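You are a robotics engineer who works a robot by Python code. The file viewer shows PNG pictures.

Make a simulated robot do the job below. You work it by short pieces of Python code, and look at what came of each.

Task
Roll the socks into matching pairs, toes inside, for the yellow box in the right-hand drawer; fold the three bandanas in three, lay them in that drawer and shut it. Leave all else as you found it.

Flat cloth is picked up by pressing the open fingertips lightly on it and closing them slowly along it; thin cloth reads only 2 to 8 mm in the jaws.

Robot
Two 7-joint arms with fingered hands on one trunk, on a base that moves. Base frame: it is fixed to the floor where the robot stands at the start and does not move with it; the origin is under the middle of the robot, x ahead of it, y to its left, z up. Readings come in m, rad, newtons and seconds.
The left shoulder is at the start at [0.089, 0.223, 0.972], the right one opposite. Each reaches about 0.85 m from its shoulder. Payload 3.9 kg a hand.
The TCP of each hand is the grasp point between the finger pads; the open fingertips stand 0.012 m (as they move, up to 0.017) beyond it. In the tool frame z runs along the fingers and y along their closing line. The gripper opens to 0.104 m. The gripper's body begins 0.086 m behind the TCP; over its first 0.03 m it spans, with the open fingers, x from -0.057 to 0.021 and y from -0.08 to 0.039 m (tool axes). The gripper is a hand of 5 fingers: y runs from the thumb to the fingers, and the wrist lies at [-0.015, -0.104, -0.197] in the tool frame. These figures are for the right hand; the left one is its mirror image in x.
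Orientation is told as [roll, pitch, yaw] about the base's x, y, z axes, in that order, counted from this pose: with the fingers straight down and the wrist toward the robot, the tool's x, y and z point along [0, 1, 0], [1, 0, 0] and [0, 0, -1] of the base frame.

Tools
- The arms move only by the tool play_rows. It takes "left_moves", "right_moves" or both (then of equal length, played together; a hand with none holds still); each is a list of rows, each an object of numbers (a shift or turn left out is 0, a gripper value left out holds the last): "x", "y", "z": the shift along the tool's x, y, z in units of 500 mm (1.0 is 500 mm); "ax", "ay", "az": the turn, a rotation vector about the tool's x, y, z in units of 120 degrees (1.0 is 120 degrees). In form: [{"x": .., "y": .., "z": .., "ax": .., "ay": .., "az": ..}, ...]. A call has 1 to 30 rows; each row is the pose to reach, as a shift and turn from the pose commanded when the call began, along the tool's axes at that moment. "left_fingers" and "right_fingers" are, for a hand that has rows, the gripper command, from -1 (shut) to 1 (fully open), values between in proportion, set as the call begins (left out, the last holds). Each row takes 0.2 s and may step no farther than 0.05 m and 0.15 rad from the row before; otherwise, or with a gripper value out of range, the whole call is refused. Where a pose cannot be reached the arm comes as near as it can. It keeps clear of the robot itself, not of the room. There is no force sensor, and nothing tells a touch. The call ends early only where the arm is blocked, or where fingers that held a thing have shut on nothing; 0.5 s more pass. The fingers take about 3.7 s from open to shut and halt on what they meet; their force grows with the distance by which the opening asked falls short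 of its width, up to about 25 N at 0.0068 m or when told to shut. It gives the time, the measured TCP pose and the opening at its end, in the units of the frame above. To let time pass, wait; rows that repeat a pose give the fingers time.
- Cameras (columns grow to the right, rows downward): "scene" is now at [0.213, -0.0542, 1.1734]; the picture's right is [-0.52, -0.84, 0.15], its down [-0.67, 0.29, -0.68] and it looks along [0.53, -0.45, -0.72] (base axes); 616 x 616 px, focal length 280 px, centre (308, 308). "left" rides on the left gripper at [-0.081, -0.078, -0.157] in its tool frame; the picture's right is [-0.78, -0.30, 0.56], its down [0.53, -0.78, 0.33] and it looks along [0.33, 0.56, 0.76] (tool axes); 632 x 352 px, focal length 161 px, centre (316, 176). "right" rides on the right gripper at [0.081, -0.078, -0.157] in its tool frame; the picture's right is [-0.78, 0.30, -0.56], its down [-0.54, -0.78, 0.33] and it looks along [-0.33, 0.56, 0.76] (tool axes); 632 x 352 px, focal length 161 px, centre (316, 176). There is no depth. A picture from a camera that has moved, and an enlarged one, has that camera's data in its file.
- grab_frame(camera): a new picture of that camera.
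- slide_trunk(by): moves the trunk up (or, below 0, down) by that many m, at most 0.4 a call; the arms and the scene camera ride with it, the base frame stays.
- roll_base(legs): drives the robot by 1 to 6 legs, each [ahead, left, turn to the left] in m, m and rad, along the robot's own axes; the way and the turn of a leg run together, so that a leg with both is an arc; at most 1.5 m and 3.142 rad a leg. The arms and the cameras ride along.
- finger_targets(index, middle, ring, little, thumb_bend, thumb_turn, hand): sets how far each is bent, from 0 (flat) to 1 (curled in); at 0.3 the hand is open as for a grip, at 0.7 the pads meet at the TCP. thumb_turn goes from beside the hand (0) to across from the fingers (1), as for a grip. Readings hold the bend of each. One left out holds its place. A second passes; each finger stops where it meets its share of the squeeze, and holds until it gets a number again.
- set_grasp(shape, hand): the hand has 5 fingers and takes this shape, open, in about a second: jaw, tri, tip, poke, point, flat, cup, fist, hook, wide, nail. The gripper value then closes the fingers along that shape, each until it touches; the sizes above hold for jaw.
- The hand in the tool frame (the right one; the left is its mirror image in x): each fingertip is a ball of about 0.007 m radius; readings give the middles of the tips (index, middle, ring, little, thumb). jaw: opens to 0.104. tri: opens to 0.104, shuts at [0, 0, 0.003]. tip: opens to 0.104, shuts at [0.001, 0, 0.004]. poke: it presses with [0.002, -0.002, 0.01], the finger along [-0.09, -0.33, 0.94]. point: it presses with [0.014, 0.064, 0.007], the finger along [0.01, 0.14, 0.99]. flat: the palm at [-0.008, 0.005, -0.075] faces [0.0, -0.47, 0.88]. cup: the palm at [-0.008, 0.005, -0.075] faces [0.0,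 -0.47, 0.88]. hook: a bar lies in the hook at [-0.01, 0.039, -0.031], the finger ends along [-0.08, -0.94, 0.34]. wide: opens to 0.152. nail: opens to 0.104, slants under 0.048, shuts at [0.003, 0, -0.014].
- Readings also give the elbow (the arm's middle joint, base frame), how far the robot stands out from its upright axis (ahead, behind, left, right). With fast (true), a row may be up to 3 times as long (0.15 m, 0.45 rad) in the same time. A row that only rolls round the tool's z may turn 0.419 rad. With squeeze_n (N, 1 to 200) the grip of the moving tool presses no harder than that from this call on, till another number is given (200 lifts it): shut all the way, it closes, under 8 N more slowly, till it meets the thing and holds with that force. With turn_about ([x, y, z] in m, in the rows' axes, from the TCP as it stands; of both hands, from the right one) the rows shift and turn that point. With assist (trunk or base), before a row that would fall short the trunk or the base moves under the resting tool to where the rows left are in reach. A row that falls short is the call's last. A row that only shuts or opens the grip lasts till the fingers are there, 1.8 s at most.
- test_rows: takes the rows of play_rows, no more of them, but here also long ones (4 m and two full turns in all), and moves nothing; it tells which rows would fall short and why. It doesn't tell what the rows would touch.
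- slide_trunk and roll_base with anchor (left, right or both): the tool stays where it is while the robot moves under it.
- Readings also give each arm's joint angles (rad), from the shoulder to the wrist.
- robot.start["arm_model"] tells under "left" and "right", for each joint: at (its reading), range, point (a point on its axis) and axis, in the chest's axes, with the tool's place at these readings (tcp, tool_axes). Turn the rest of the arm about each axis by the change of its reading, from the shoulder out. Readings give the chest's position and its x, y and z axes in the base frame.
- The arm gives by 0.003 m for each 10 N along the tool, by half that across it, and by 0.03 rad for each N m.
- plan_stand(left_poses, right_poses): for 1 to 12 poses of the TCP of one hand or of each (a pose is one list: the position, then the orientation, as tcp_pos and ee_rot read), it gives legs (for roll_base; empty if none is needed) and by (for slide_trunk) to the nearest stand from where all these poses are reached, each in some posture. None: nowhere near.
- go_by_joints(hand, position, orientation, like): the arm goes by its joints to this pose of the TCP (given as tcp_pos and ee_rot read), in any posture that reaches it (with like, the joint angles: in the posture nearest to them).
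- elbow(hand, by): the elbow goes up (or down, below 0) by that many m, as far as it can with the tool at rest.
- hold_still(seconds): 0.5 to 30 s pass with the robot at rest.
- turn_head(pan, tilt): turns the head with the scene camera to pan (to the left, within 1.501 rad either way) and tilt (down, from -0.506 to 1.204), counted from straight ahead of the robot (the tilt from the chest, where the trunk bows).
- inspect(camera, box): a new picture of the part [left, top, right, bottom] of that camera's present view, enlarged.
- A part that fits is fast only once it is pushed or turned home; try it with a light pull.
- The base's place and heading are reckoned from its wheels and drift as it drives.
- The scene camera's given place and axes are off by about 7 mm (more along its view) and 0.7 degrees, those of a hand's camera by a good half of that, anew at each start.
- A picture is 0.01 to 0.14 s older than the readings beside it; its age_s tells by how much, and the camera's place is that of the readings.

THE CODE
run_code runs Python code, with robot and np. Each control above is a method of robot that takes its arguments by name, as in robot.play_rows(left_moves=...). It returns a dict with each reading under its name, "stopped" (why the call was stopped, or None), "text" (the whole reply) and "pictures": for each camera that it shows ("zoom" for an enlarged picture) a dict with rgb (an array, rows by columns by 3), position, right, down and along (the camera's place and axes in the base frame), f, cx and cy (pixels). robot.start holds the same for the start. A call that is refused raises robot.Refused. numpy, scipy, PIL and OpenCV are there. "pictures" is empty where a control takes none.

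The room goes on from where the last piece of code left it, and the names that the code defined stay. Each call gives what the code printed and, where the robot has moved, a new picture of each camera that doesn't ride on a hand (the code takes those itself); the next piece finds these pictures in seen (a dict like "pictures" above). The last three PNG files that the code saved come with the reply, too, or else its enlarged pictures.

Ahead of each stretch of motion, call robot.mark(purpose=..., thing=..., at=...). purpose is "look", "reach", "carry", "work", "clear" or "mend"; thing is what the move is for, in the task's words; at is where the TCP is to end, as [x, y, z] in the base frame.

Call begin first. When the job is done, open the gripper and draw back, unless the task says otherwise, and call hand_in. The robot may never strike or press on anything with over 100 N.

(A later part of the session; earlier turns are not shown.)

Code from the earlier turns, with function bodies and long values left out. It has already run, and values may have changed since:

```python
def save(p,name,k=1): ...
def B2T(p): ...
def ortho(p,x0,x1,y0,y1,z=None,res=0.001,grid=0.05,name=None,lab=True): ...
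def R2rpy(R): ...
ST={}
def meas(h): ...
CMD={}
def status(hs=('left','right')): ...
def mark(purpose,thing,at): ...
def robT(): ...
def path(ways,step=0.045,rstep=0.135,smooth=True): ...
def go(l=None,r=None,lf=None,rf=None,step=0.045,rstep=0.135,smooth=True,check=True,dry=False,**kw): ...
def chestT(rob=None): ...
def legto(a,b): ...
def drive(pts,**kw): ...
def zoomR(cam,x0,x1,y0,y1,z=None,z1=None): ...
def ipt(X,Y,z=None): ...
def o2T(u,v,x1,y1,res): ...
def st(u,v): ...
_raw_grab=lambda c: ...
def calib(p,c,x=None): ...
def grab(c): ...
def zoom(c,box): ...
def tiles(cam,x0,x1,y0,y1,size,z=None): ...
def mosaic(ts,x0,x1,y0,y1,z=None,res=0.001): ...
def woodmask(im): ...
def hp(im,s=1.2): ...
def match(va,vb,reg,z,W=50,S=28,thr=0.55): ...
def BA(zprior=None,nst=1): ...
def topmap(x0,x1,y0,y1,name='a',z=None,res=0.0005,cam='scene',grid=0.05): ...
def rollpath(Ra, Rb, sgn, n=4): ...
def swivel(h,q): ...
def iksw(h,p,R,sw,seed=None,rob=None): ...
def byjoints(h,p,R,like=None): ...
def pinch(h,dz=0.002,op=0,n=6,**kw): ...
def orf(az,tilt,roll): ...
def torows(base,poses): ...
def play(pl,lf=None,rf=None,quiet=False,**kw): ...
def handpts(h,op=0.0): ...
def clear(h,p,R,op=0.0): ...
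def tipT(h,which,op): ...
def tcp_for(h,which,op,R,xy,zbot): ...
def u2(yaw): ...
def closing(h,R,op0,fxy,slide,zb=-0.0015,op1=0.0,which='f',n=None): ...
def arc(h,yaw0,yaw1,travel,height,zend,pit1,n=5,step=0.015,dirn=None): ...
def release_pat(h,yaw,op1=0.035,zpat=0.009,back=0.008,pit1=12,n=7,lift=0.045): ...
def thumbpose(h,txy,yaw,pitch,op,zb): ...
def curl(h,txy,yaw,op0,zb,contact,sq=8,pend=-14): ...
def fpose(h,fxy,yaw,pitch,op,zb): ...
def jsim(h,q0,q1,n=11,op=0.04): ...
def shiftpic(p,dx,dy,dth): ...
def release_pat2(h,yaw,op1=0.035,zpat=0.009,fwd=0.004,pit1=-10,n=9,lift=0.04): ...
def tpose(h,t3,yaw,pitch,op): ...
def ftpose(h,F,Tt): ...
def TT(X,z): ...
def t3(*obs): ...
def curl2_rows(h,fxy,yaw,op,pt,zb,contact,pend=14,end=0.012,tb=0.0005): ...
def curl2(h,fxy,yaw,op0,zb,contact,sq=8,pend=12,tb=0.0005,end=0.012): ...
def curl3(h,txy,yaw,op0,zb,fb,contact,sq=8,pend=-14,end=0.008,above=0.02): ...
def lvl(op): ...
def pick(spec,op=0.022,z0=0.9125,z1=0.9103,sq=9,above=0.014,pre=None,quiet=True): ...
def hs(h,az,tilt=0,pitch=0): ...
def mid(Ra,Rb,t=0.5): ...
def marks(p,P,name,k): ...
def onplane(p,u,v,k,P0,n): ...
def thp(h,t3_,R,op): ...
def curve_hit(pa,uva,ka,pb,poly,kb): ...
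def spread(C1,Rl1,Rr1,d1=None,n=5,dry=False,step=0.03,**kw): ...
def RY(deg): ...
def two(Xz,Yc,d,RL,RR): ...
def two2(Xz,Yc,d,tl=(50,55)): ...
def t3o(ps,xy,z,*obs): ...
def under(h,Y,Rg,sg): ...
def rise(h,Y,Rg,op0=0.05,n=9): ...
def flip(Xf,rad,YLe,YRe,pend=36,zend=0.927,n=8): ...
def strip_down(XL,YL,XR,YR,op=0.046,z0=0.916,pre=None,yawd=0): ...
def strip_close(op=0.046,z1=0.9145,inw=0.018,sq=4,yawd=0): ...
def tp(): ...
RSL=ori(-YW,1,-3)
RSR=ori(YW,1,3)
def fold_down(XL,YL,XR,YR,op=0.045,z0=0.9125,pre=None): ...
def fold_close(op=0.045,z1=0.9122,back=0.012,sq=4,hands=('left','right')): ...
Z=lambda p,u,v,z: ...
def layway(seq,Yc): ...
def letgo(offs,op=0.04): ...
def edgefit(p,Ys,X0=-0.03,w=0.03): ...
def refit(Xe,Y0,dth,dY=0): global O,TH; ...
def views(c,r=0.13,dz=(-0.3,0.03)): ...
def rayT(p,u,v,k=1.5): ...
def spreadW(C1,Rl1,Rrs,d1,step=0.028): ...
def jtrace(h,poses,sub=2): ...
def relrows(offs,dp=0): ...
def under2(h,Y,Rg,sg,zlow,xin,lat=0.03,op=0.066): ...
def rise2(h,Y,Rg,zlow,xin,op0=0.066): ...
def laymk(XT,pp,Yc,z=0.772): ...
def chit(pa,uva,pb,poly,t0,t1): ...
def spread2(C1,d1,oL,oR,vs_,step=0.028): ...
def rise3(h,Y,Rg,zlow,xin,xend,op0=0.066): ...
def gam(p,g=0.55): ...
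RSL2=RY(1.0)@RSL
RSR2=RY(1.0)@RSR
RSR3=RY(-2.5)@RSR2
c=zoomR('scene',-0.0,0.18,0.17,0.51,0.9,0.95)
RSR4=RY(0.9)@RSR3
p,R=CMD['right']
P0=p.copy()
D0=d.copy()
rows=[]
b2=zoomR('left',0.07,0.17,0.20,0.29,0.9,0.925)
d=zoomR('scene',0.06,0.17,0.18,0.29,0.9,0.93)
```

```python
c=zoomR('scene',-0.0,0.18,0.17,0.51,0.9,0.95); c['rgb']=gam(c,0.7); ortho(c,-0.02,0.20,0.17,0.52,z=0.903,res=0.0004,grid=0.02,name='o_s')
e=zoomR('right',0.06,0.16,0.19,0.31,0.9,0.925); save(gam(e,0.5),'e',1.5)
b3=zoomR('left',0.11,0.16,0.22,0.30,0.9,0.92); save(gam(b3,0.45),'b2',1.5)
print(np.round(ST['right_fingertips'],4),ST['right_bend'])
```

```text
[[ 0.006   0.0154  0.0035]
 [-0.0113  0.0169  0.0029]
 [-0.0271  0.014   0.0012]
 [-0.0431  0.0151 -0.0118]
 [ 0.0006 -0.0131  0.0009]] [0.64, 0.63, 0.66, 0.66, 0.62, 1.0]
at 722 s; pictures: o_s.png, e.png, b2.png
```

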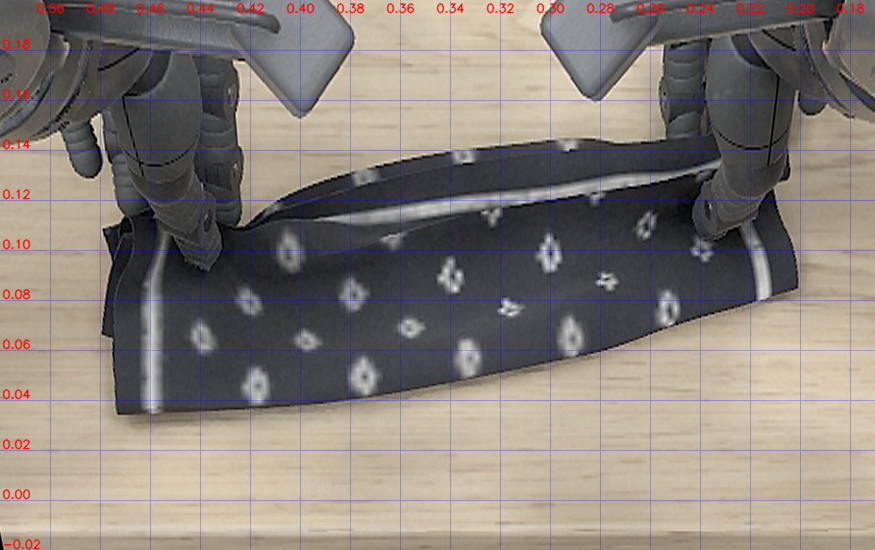

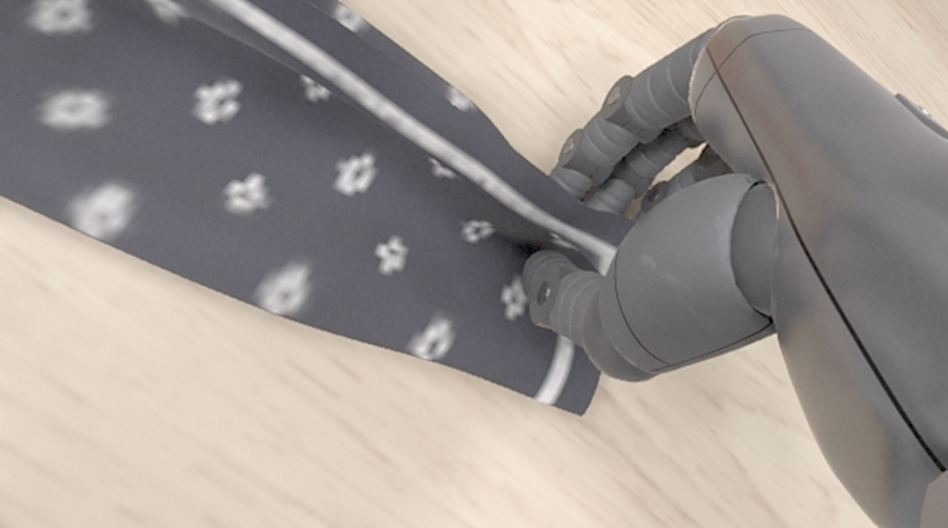

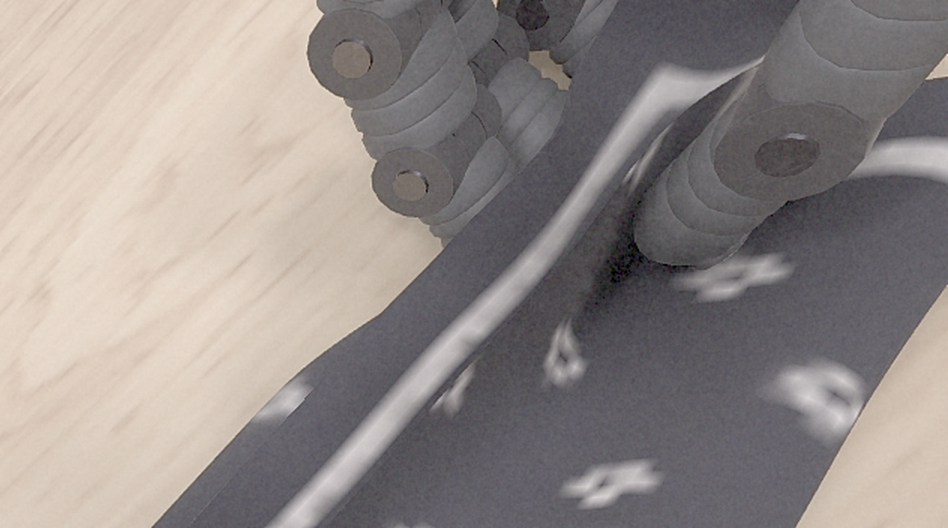

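```python
p,R=CMD['right']
rows=[]
for i in range(6):
    f_=min(1,(i+1)/4); q=p-D0*0.005*f_; q[2]=0.9103; rows.append((q,RY(-0.4)@R))
play({'right':rows},rf=0,squeeze_n=4)
tp()
b3=zoomR('left',0.08,0.15,0.20,0.29,0.9,0.925); save(gam(b3,0.5),'b3',1.5)
mark('carry','black bandana',[0.09,0.34,0.965])
pL,RL=CMD['left']; pR,RR=CMD['right']
go(l=[([0.098,0.437,0.94],RL,0.008),([0.09,0.437,0.965],RL,0.012)],r=[(pR+np.array([0,0,0.007]),RR,0.007),([0.111,0.24,0.94],RR,0.012),([0.102,0.24,0.965],RSR2,0.012)])
b2=zoomR('left',0.04,0.17,0.18,0.32,0.9,0.975); save(gam(b2),'b2',1.5)
c=zoomR('scene',-0.0,0.17,0.17,0.51,0.9,0.98); save(gam(c,0.7),'c',1.5)
```

```text
right T [0.1171 0.2396 0.912 ] err [-0.4 -0.6  1.7] ang 0.002 open 0.0158 q [1.127, 0.635, -1.422, 1.784, 0.67, -1.119, 1.054]
t 724.1 stopped None
left [[0.1021, 0.4289, 0.9212], [0.1074, 0.4448, 0.9204], [0.1044, 0.4639, 0.9233], [0.0896, 0.4377, 0.9222]] 0.0
right [[0.1288, 0.2485, 0.909], [0.1349, 0.2323, 0.9077], [0.1332, 0.2159, 0.9108], [0.1064, 0.2383, 0.9104]] 0.0158
Traceback (most recent call last):
  File "code288", line 10, in <module>
    go(l=[([0.098,0.437,0.94],RL,0.008),([0.09,0.437,0.965],RL,0.012)],r=[(pR+np.array([0,0,0.007]),RR,0.007),([0.111,0.24,0.94],RR,0.012),([0.102,0.24,0.965],RSR2,0.012)])
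    ~~^^^^^^^^^^^^^^^^^^^^^^^^^^^^^^^^^^^^^^^^^^^^^^^^^^^^^^^^^^^^^^^^^^^^^^^^^^^^^^^^^^^^^^^^^^^^^^^^^^^^^^^^^^^^^^^^^^^^^^^^^^^^^^^^^^^^^^^^^^^^^^^^^^^^^^^^^^^^^^^^^^^^^^
  File "code11", line 29, in go
    pl=path(ways,step,rstep,smooth)
  File "code11", line 15, in path
    f={h:(PchipInterpolator(t,P[h]) if smooth else (lambda x,h=h:np.stack([np.interp(x,t,P[h][:,k]) for k in range(3)],1))) for h in hs}
          ~~~~~~~~~~~~~~~~~^^^^^^^^
ValueError: The length of `y` along `axis`=0 doesn't match the length of `x`
at 724 s; pictures: scene, b3.png
```

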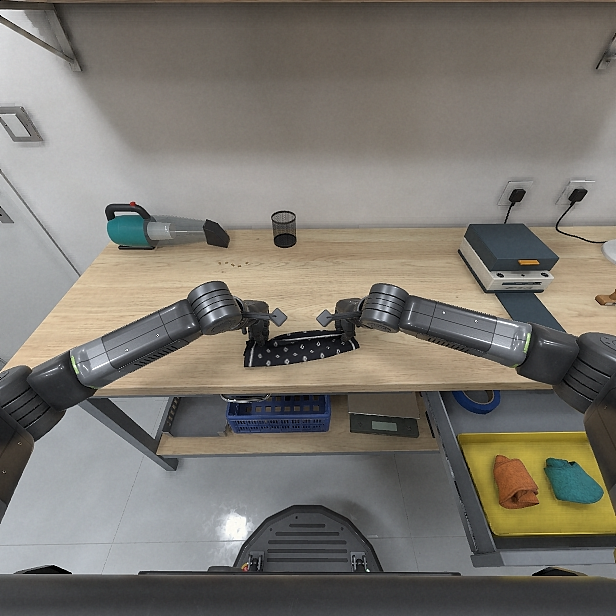

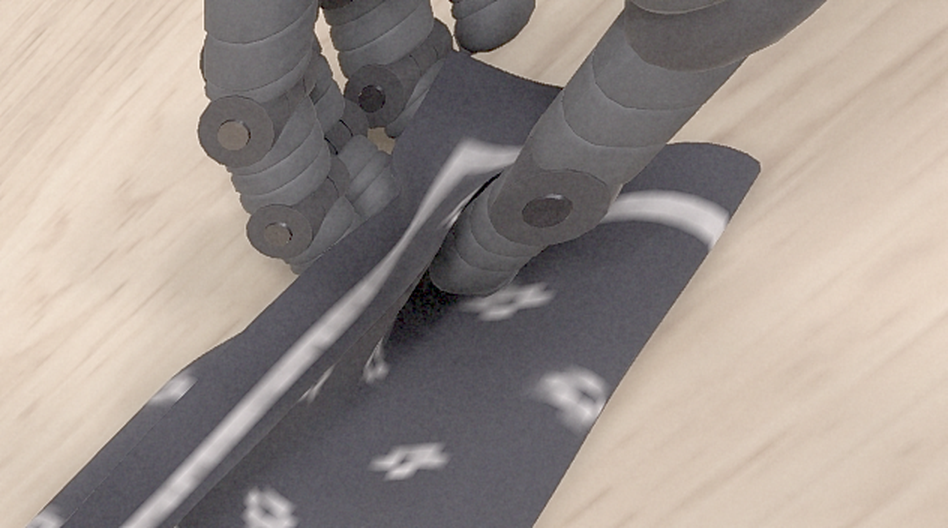

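```python
mark('work','black bandana',[0.114,0.24,0.912])
p,R=CMD['right']
play({'right':[(np.array([p[0]-0.001*(i+1),p[1],0.911+0.0003*i]),R) for i in range(5)]},rf=0,squeeze_n=7)
tp()
b3=zoomR('left',0.08,0.15,0.20,0.29,0.9,0.925); save(gam(b3,0.5),'b3',1.5)
```

```text
right T [0.112  0.2392 0.9126] err [-0.4 -1.   0.4] ang 0.004 open 0.0112 q [1.124, 0.644, -1.422, 1.806, 0.663, -1.131, 1.066]
t 725.6 stopped None
left [[0.1024, 0.429, 0.921], [0.1076, 0.4449, 0.9202], [0.1047, 0.464, 0.9231], [0.0899, 0.4378, 0.922]] 0.0
right [[0.1207, 0.2472, 0.9098], [0.1256, 0.2305, 0.9096], [0.1248, 0.2142, 0.9118], [0.106, 0.2393, 0.9117]] 0.0112
at 726 s; pictures: scene, b3.png
```

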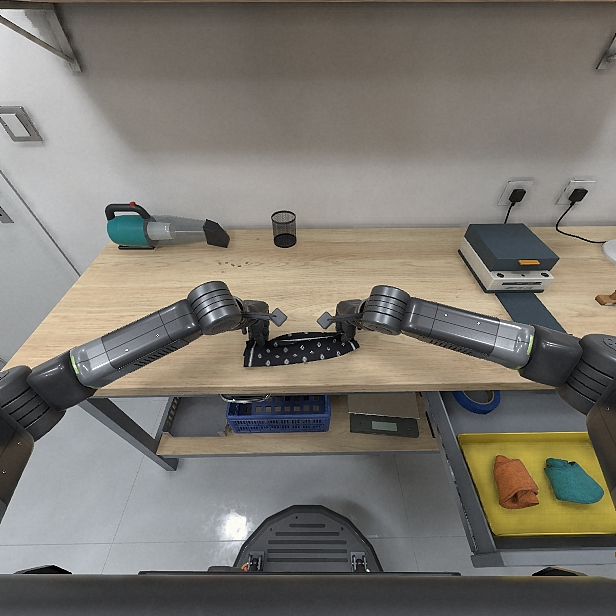

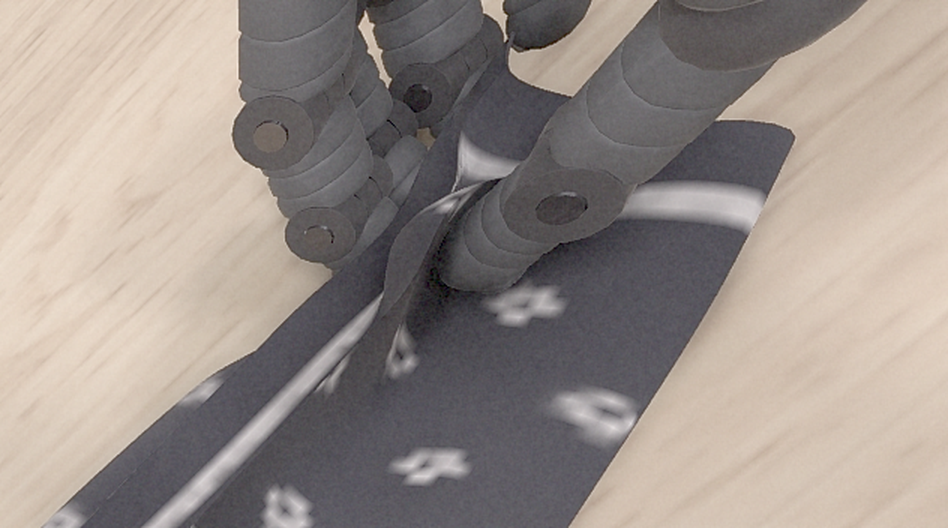

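```python
r=robot.grab_frame(camera='left'); print([k for k in r if k!='pictures']); print(r.get('right_opening'), r.get('time'), r.get('right_bend'))
b3=zoomR('left',0.08,0.15,0.20,0.29,0.9,0.925); save(gam(b3,0.5),'b3',1.5)
```

```text
['stopped', 'text', 'taken']
None None None
at 726 s; pictures: b3.png
```

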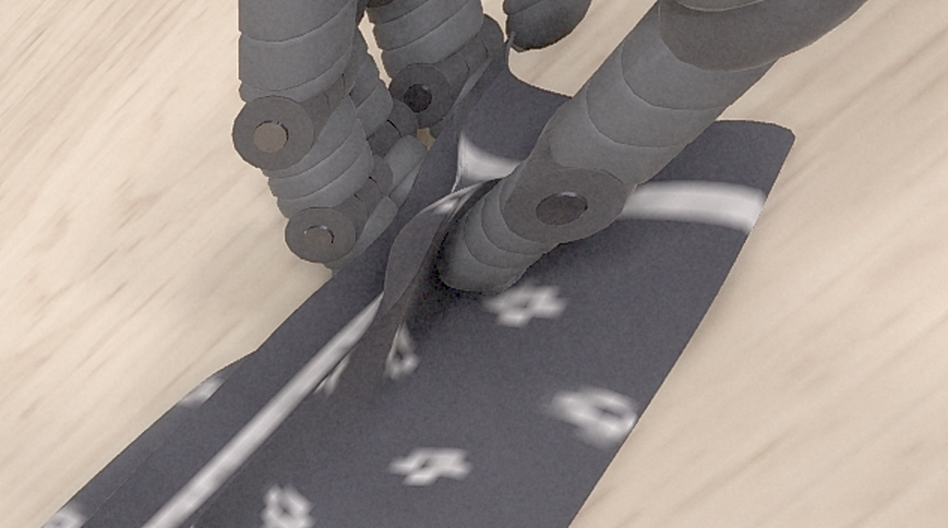

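```python
mark('carry','black bandana',[0.095,0.34,0.965])
pL,RL=CMD['left']; pR,RR=CMD['right']
go(l=[([0.10,0.437,0.929],RL,0.007),([0.097,0.437,0.943],RL,0.01),([0.09,0.437,0.965],RL,0.012)],r=[(pR+np.array([0,0,0.008]),RR,0.005),([0.109,0.24,0.94],RR,0.01),([0.102,0.24,0.965],RSR2,0.012)])
b2=zoomR('left',0.04,0.17,0.18,0.32,0.9,0.975); save(gam(b2),'b2',1.5)
a2=zoomR('right',0.02,0.15,0.34,0.50,0.9,0.975); save(gam(a2),'a2',1.5)
c=zoomR('scene',-0.0,0.17,0.17,0.51,0.9,0.98); save(gam(c,0.7),'c',1.5)
```

```text
left T [0.0891 0.4358 0.9653] err [-0.9 -1.2  0.3] ang 0.003 open 0.0 q [0.972, 0.661, -1.086, 1.962, 0.702, -1.401, 0.942]
right T [0.1011 0.2391 0.9647] err [-0.9 -0.9 -0.3] ang 0.004 open 0.0088 q [1.223, 0.665, -1.386, 1.883, 0.808, -1.243, 1.052]
t 727.5 stopped None
at 728 s; pictures: scene, b2.png, a2.png, c.png
```

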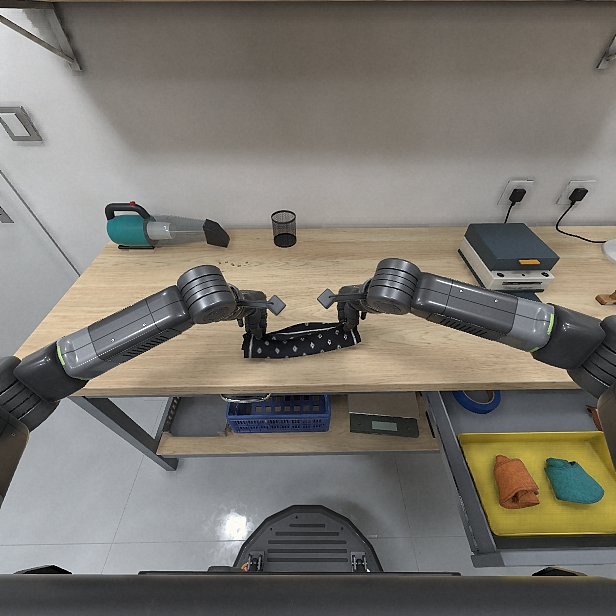

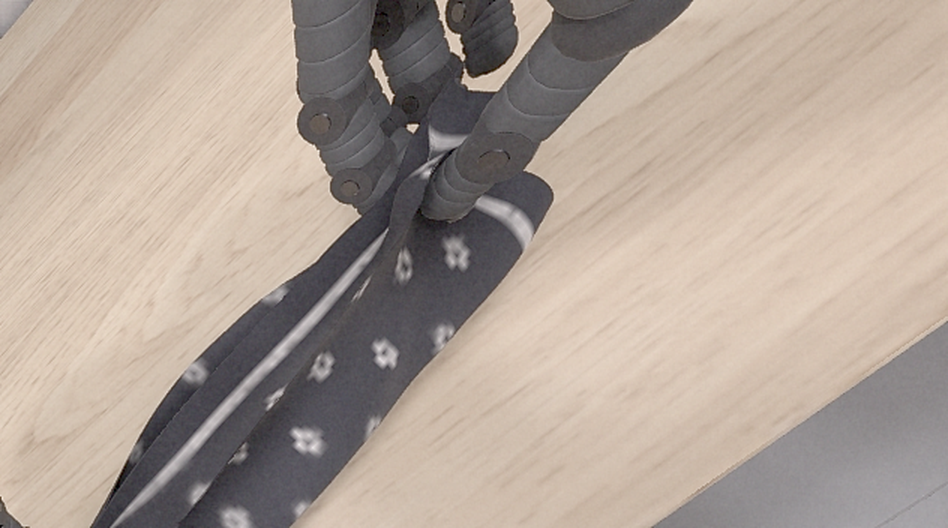

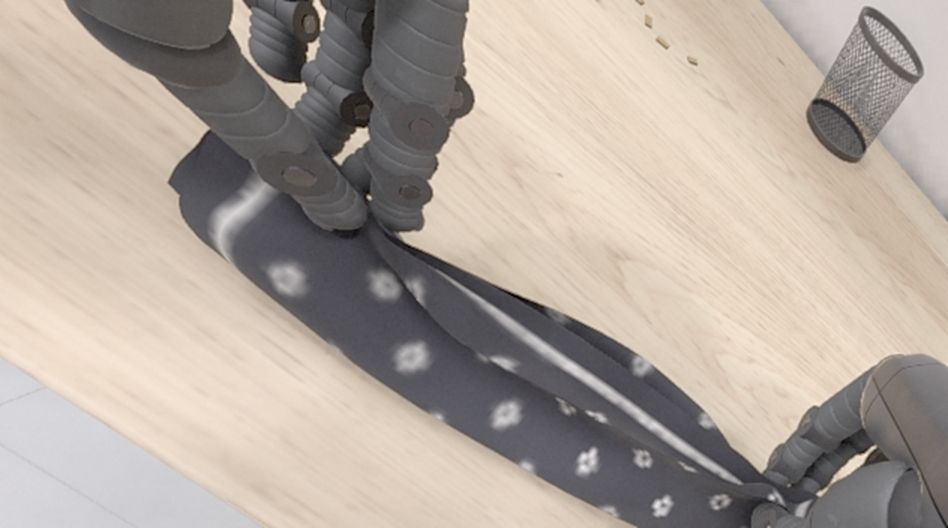

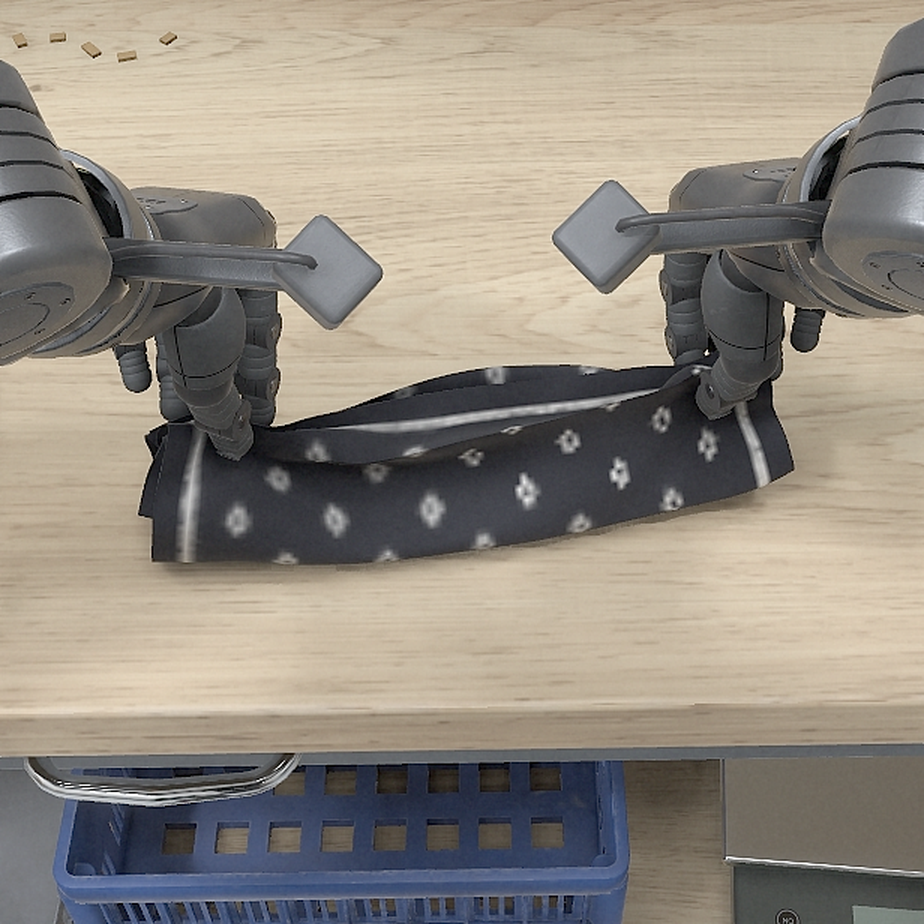

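```python
mark('carry','black bandana',[0.085,0.34,1.01])
go(l=[([0.086,0.438,0.985],RSL2,0.012),([0.082,0.439,1.012],RSL2,0.014)],r=[([0.093,0.239,0.985],RSR2,0.012),([0.084,0.238,1.012],RSR2,0.014)])
a2=zoomR('right',0.02,0.14,0.34,0.50,0.92,1.02); save(gam(a2),'a2',1.5)
d=zoomR('scene',0.03,0.13,0.40,0.50,0.93,1.01); save(gam(d,0.5),'d',1.2)
c=zoomR('scene',-0.0,0.15,0.17,0.51,0.92,1.02); save(gam(c,0.7),'c',1.5)
```

```text
left T [0.0809 0.4377 1.0123] err [-1.1 -1.3  0.3] ang 0.003 open 0.0 q [1.061, 0.674, -1.051, 2.021, 0.798, -1.499, 0.958]
right T [0.0832 0.2365 1.0123] err [-0.8 -1.5  0.3] ang 0.004 open 0.0086 q [1.292, 0.695, -1.33, 1.983, 0.892, -1.351, 1.068]
t 729.2 stopped None
at 729 s; pictures: scene, a2.png, d.png, c.png
```

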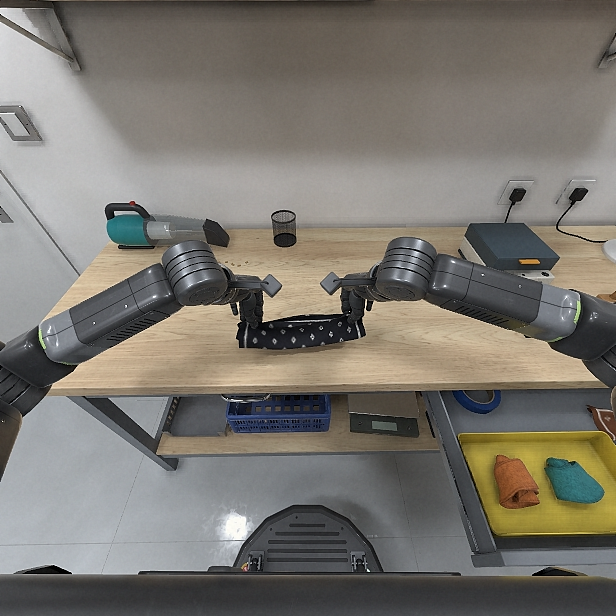

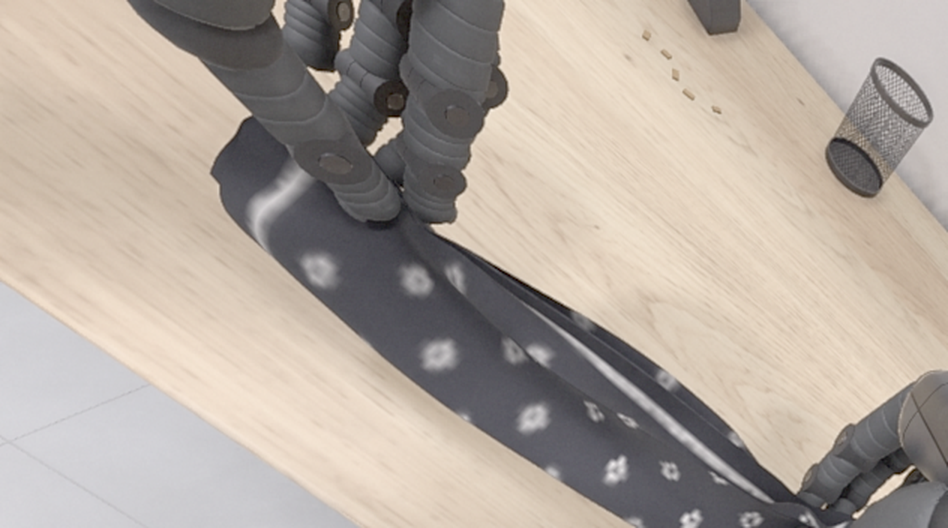

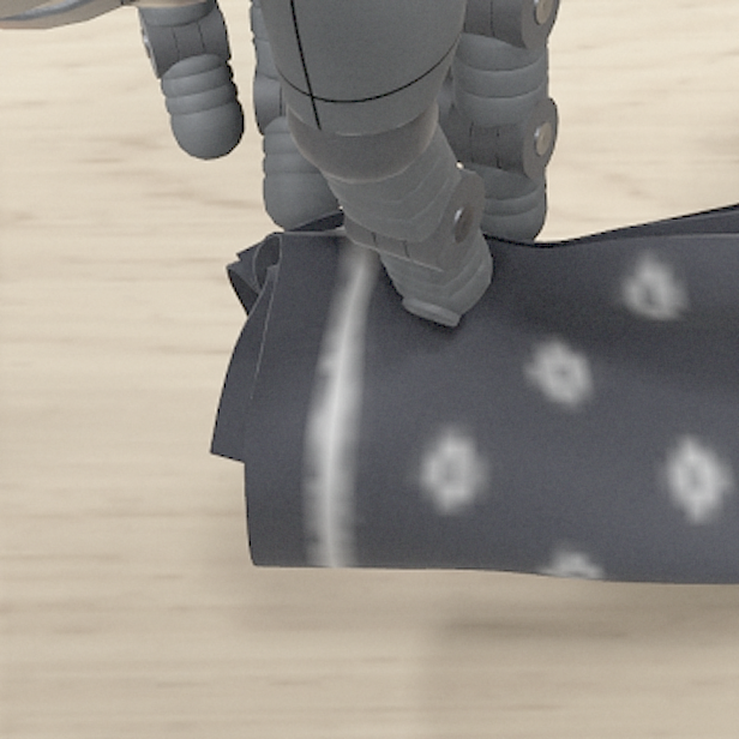

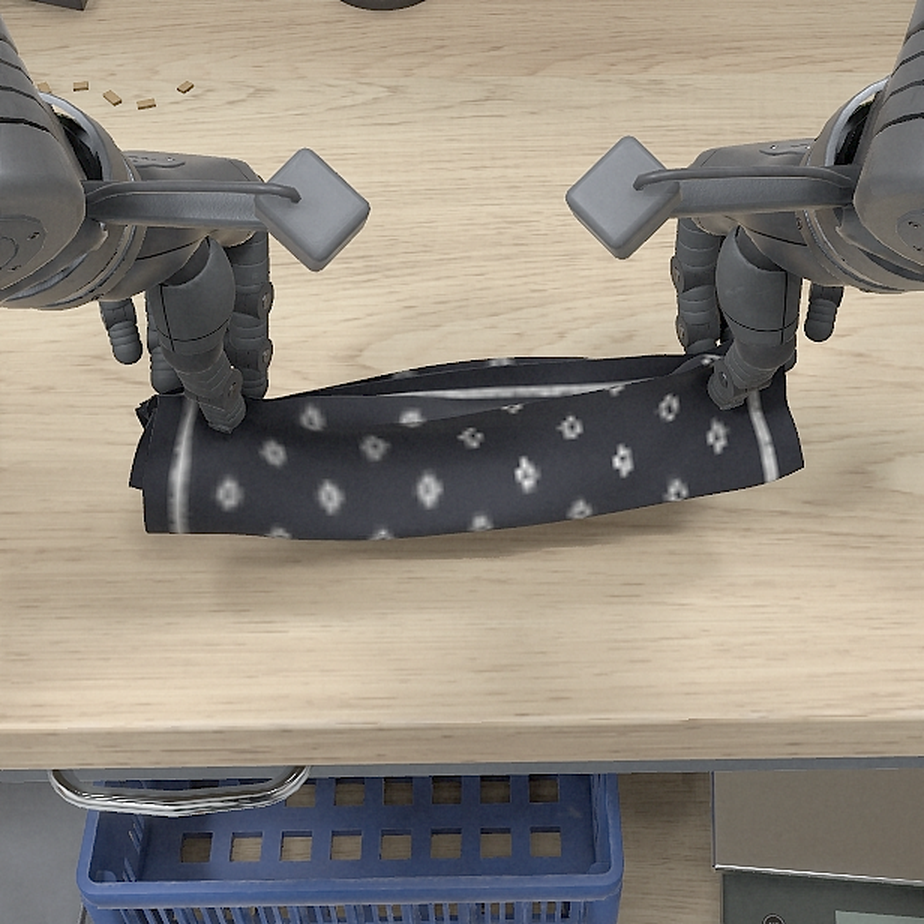

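```python
print(ST['stands out'], B2T(np.array(ST['right_elbow'])).round(3), robT())
mark('carry','black bandana',[-0.176,-0.42,1.012])
drive([[-0.645,0.12,0],[-0.645,-0.42,0]])
print(robT()); status()
ps=grab('scene'); 
c=zoom('scene',[200,270,560,600]); save(gam(c,0.75),'c',1.5)
```

```text
[0.53, 0.33, 0.49, 0.49] [-0.126 -0.085  1.175] [-0.3868  0.3378 -0.0153]
legs [[-0.257, -0.22, 0.015], [0.0, -0.54, 0.0]] now [-0.645  -0.4345  0.0077] stopped None out [0.53, 0.33, 0.49, 0.49]
[-0.645  -0.4345  0.0077]
left T [-0.1839 -0.3268  1.0125] err [0. 0. 0.] ang 0.000 open 0.0 q [1.061, 0.675, -1.049, 2.023, 0.798, -1.497, 0.958]
right T [-0.1771 -0.5271  1.0117] err [0. 0. 0.] ang 0.000 open 0.0086 q [1.292, 0.691, -1.33, 1.981, 0.892, -1.353, 1.068]
t 734.3 stopped None
at 735 s; pictures: scene, c.png
```

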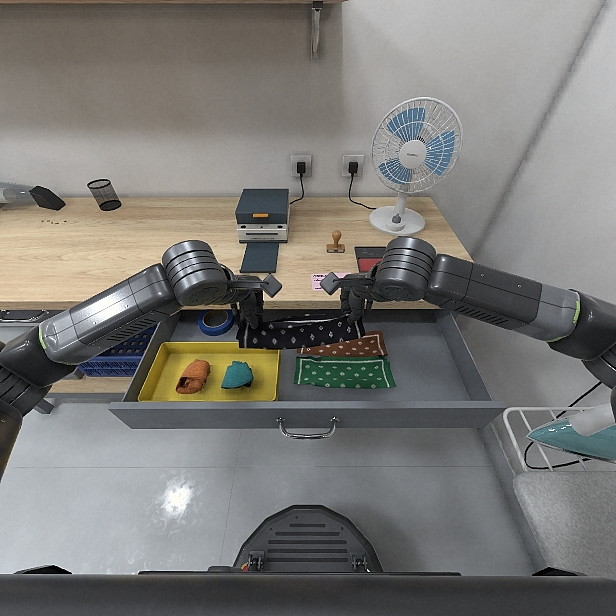

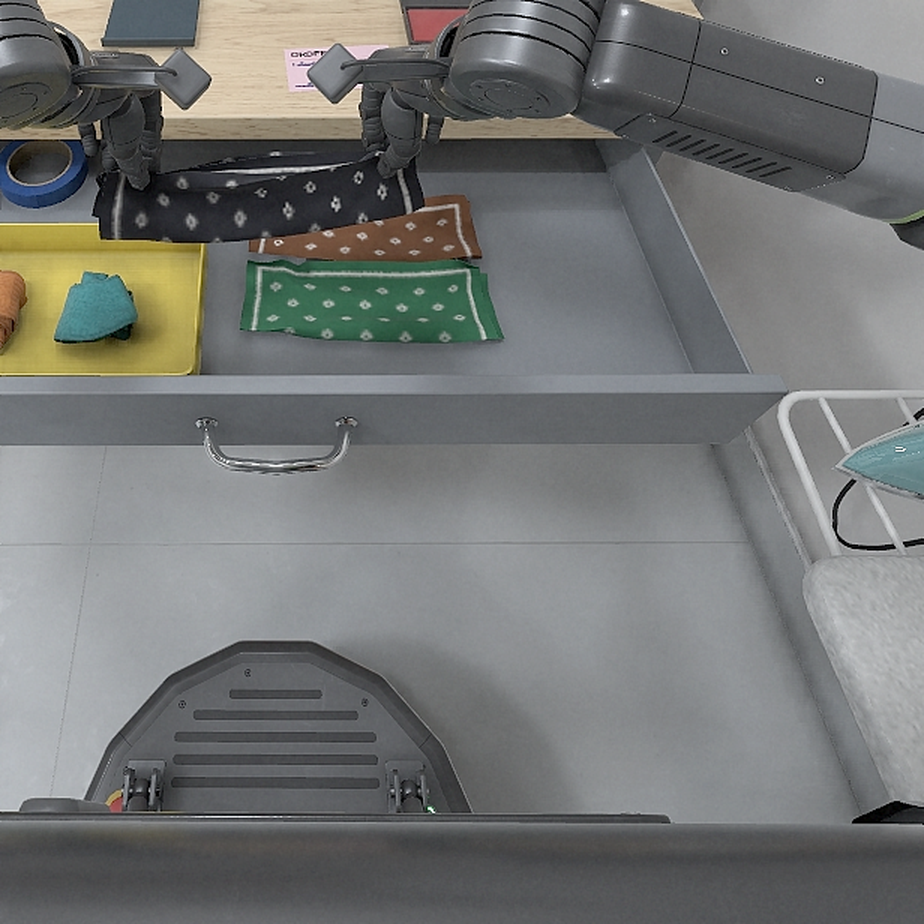

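```python
print('bench edge',edgefit(ps,[0.1,0.0,-0.42,-0.5],X0=-0.012,w=0.03))
print('edge top',[Z(c,u,v,0.9005) for u,v in((200,118),(330,117),(500,117))])
print('panel inner',[Z(c,u,v,0.86) for u,v in((100,377),(400,376),(700,375))])
print('panel outer',[Z(c,u,v,0.86) for u,v in((100,392),(400,392),(780,391))])
print('green',[Z(c,u,v,0.756) for u,v in((241,330),(350,341),(430,342),(503,340),(248,262),(487,272))])
print('brown',[Z(c,u,v,0.756) for u,v in((466,196),(481,257),(250,252))])
print('box rim',[Z(c,u,v,0.78) for u,v in((207,245),(200,372))])
print('side wall floor',[Z(c,u,v,0.752) for u,v in((610,175),(692,372))])
d=zoom('scene',[270,305,480,420]); save(gam(d,0.8),'d',1.5)
d2=dict(d); ortho(d2,-0.33,0.08,-0.95,-0.33,z=0.754,res=0.0007,grid=0.05,name='o_d')
a2=zoomR('right',-0.26,-0.12,-0.40,-0.27,0.92,1.02); save(gam(a2),'a2',1.5)
```

```text
bench edge [(0.1, np.float64(0.006), np.float64(6.4)), (0.0, np.float64(-0.002), np.float64(13.3)), (-0.42, np.float64(-0.015), np.float64(69.2)), (-0.5, np.float64(-0.0145), np.float64(67.4))]
edge top [array([-0.015, -0.348,  0.9  ]), array([-0.013, -0.491,  0.9  ]), array([-0.011, -0.678,  0.9  ])]
panel inner [array([-0.295, -0.281,  0.86 ]), array([-0.292, -0.542,  0.86 ]), array([-0.289, -0.805,  0.86 ])]
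panel outer [array([-0.309, -0.283,  0.86 ]), array([-0.307, -0.541,  0.86 ]), array([-0.303, -0.868,  0.86 ])]
green [array([-0.193, -0.396,  0.756]), array([-0.204, -0.512,  0.756]), array([-0.205, -0.597,  0.756]), array([-0.202, -0.675,  0.756]), array([-0.106, -0.4  ,  0.756]), array([-0.117, -0.674,  0.756])]
brown [array([-0.006, -0.669,  0.756]), array([-0.097, -0.671,  0.756]), array([-0.092, -0.402,  0.756])]
box rim [array([-0.099, -0.354,  0.78 ]), array([-0.252, -0.358,  0.78 ])]
side wall floor [array([ 0.033, -0.862,  0.752]), array([-0.234, -0.864,  0.752])]
at 735 s; pictures: d.png, o_d.png, a2.png
```

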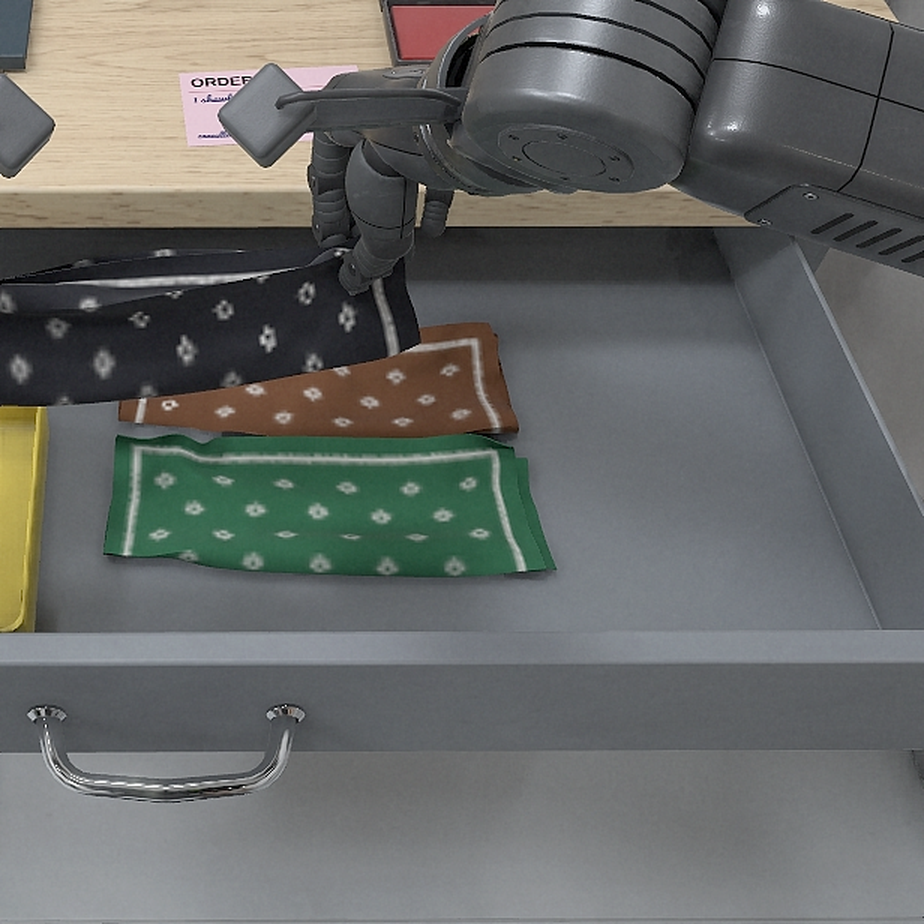

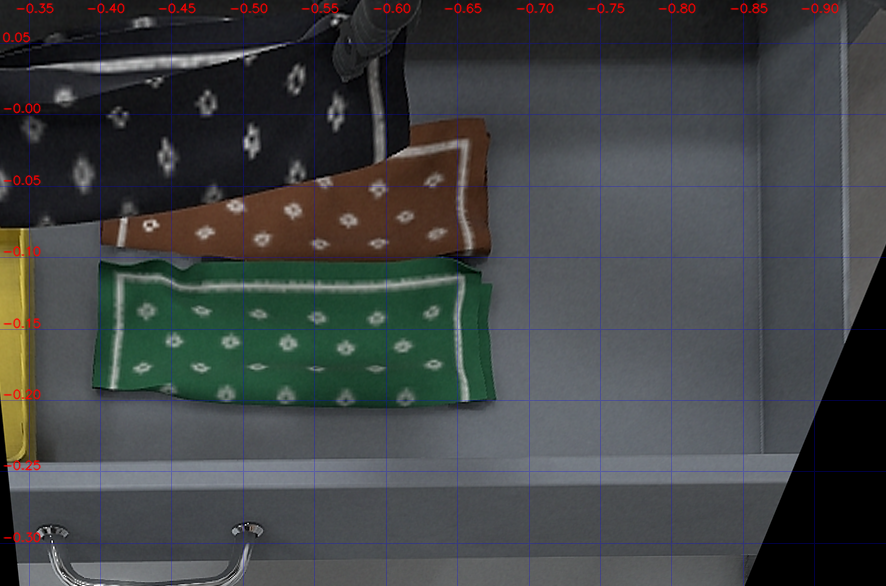

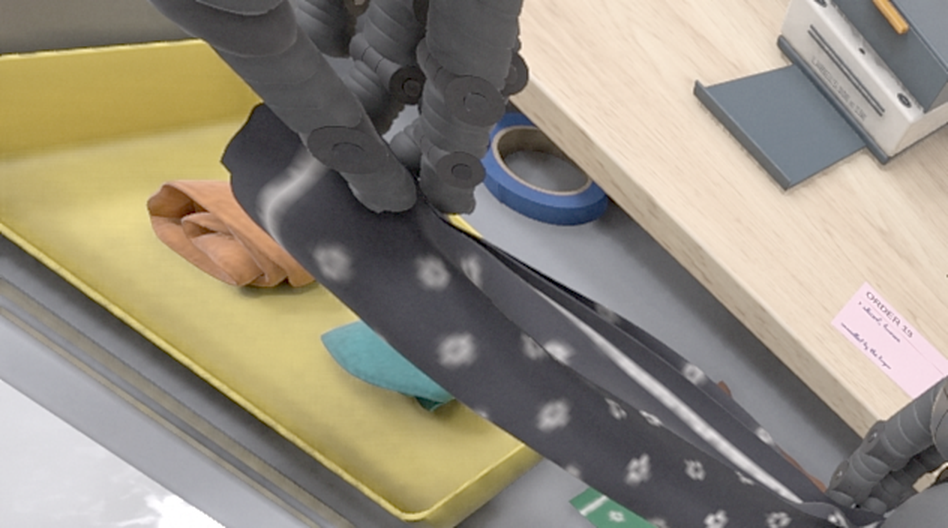

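```python
b2=zoomR('left',-0.26,-0.12,-0.60,-0.45,0.92,1.02); save(gam(b2),'b2',1.5)
e=zoomR('scene',-0.24,-0.13,-0.60,-0.27,0.93,1.02); save(gam(e,0.6),'e',1.5)
save(gam(a2),'a2',1.5)
```

```text
at 735 s; pictures: b2.png, e.png, a2.png
```

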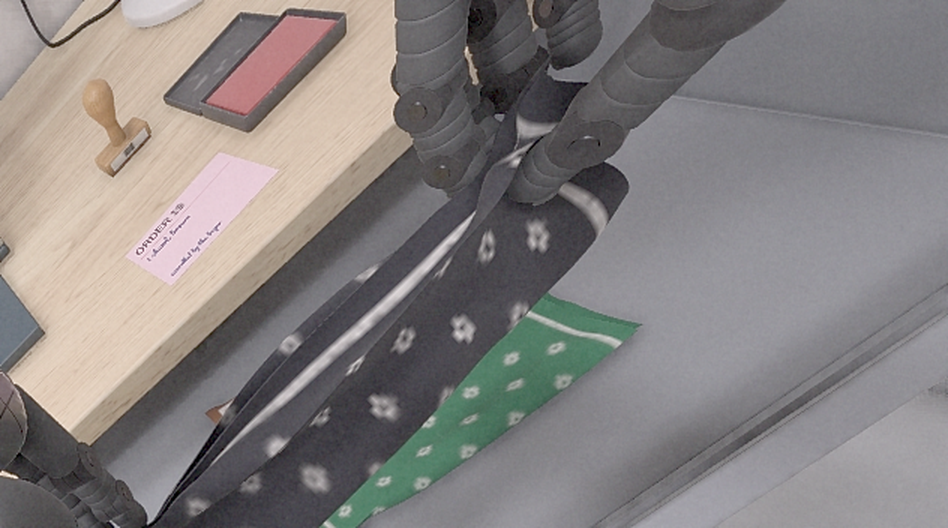

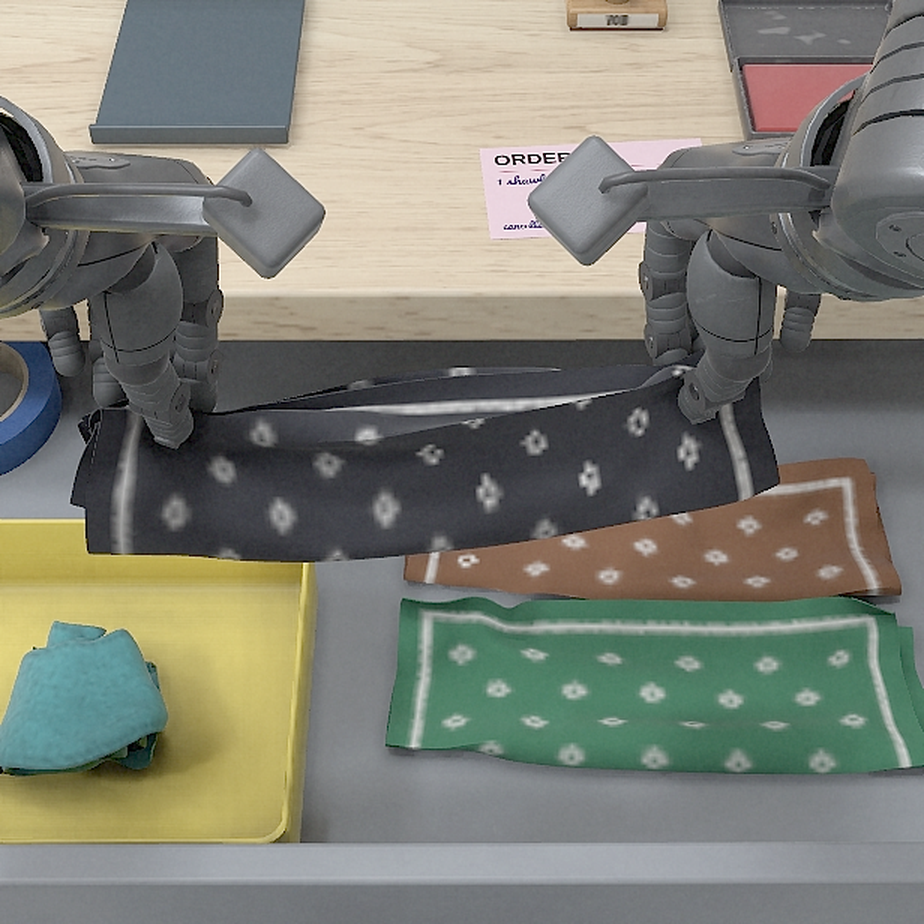

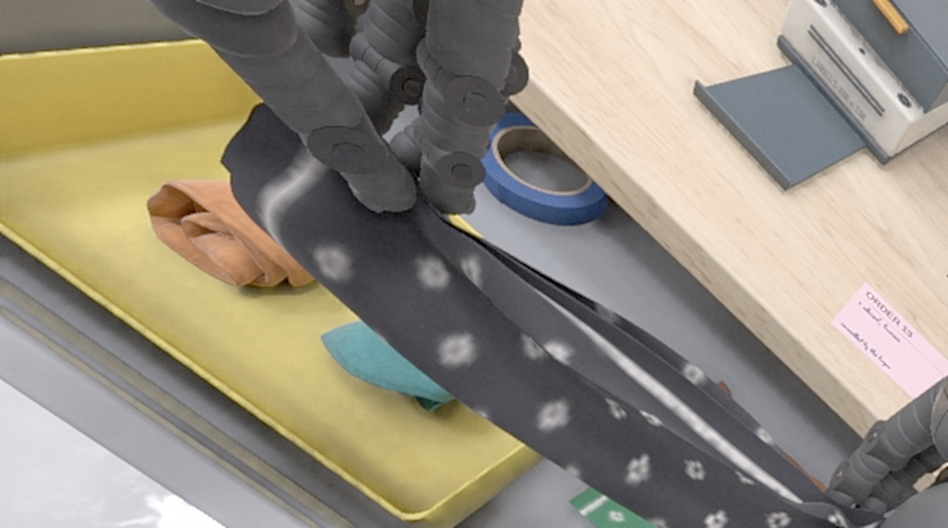

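```python
print('L low',t3((e,120,550,1.5),(a2,280,245,1.5)),'L flower',t3((e,175,513,1.5),(a2,332,262,1.5)),t3((e,281,516,1.5),(a2,456,349,1.5)))
print('R low',t3((e,745,497,1.5),(b2,598,232,1.5)),'R flower',t3((e,688,452,1.5),(b2,537,236,1.5)),t3((e,589,478,1.5),(b2,462,328,1.5)))
print('mid low',t3((e,545,530,1.5),(b2,446,400,1.5)))
print(CMD['left'][0],CMD['right'][0])
```

```text
L low (array([-0.2226, -0.299 ,  0.9674]), array([0.0014, 0.0014])) L flower (array([-0.2186, -0.323 ,  0.9845]), array([0.0001, 0.0001])) (array([-0.2115, -0.3623,  0.9735]), array([0., 0.]))
R low (array([-0.1999, -0.5462,  0.9732]), array([0.0005, 0.0005])) R flower (array([-0.1924, -0.5221,  0.9917]), array([0.0002, 0.0002])) (array([-0.1995, -0.4836,  0.9841]), array([0.0005, 0.0005]))
mid low (array([-0.2122, -0.4659,  0.9655]), array([0.0007, 0.0007]))
[-0.1839 -0.3268  1.0125] [-0.1771 -0.5271  1.0117]
at 735 s; pictures: none, as the robot has not moved
```

```python
pp=16; Yc=-0.535; dY=0.2003
seq=[(-0.208,0.035,0.965,pp*0.45,0.04),(-0.224,0.005,0.89,pp*0.85,0.04),(-0.228,0,0.835,pp,0.028),(-0.228,0,0.80,pp,0.016),(-0.222,0,0.774,pp,0.01)]
L=[(np.array([x,Yc+dy+dY/2,z]),RY(q)@RSL,st) for x,dy,z,q,st in seq]
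R=[(np.array([x-0.013*min(1,(i+1)/3),Yc+dy-dY/2,z]),RY(q)@RSR,st) for i,(x,dy,z,q,st) in enumerate(seq)]
go(l=L,r=R,dry=True)
PL=path({'left':L,'right':R},0.045,0.135,True)
def pclear(h,p,R_,op=0):
    P=handpts(h,op); sx=1 if h=='right' else -1
    box=np.array([[sx*x,y,z,0] for x in(-0.057,0.021) for y in(-0.08,) for z in(-0.086,-0.116)])
    out=[]
    for Q in (P,box):
        W=p+Q[:,:3]@R_.T
        dx=np.maximum(0,np.maximum(W[:,0]+0.293,-0.31-W[:,0])); dz=np.maximum(0,W[:,2]-0.86)
        dd=np.hypot(dx,dz)-Q[:,3]; out.append((round(dd.min(),3),int(dd.argmin())))
    return out
for h in PL:
    print(h,[pclear(h,*x) for x in PL[h][-5:]],pclear(h,*PL[h][-1],0.04))
    Q,err,el=jtrace(h,PL[h]); print(round(err,4),Q[-1].round(2),np.abs(np.diff(Q,axis=0)).max().round(2),el[[0,len(el)//2,-1]].round(2).tolist())
```

```text
12 rows: ['every row is in reach']
left [[(np.float64(0.04), 11), (np.float64(0.062), 0)], [(np.float64(0.033), 11), (np.float64(0.049), 0)], [(np.float64(0.032), 11), (np.float64(0.041), 0)], [(np.float64(0.034), 11), (np.float64(0.034), 2)], [(np.float64(0.037), 11), (np.float64(0.028), 2)]] [(np.float64(0.031), 11), (np.float64(0.028), 2)]
0.0 [ 0.83  0.32 -1.34  1.49  0.64 -1.18  1.  ] 0.09 [[-0.39, -0.05, 1.12], [-0.39, -0.12, 1.05], [-0.4, -0.13, 1.03]]
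right [[(np.float64(0.028), 10), (np.float64(0.058), 0)], [(np.float64(0.021), 11), (np.float64(0.043), 0)], [(np.float64(0.019), 11), (np.float64(0.034), 0)], [(np.float64(0.021), 11), (np.float64(0.027), 0)], [(np.float64(0.024), 11), (np.float64(0.022), 2)]] [(np.float64(0.018), 11), (np.float64(0.022), 2)]
0.0 [ 0.89  0.86 -1.46  1.71  0.85 -0.91  0.85] 0.1 [[-0.4, -0.88, 1.17], [-0.46, -0.91, 1.13], [-0.46, -0.89, 1.1]]
at 735 s; pictures: scene
```

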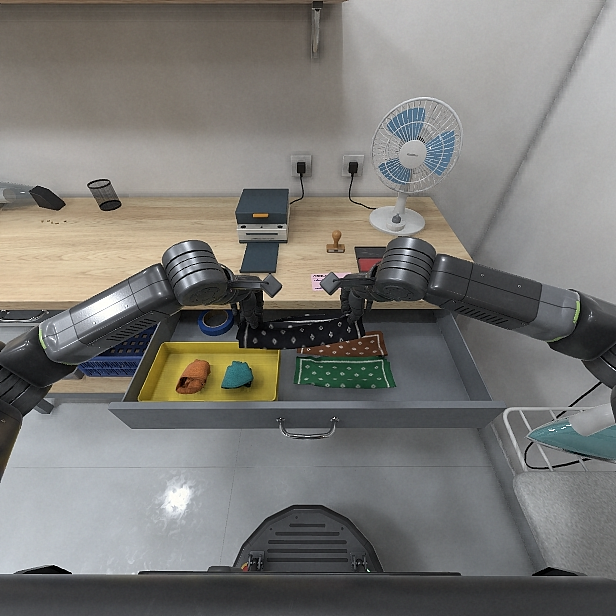

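```python
mark('carry','black bandana',[-0.228,-0.535,0.774])
go(l=L,r=R)
print(B2T(np.array(ST['right_elbow'])).round(3))
a2=zoomR('right',-0.30,-0.17,-0.54,-0.38,0.75,0.79); save(gam(a2),'a2',1.5)
b2=zoomR('left',-0.30,-0.17,-0.69,-0.53,0.75,0.79); save(gam(b2),'b2',1.5)
e=zoomR('scene',-0.30,-0.1,-0.72,-0.36,0.75,0.80); save(gam(e,0.7),'e',1.5)
```

```text
left T [-0.222  -0.4331  0.774 ] err [0.  1.8 0. ] ang 0.003 open 0.0 q [0.785, 0.318, -1.288, 1.497, 0.602, -1.206, 0.972]
right T [-0.2353 -0.6337  0.7743] err [-0.3  1.5  0.3] ang 0.002 open 0.0086 q [0.897, 0.86, -1.477, 1.71, 0.853, -0.901, 0.86]
t 737.4 stopped None
[-0.455 -0.892  1.104]
at 738 s; pictures: scene, a2.png, b2.png, e.png
```

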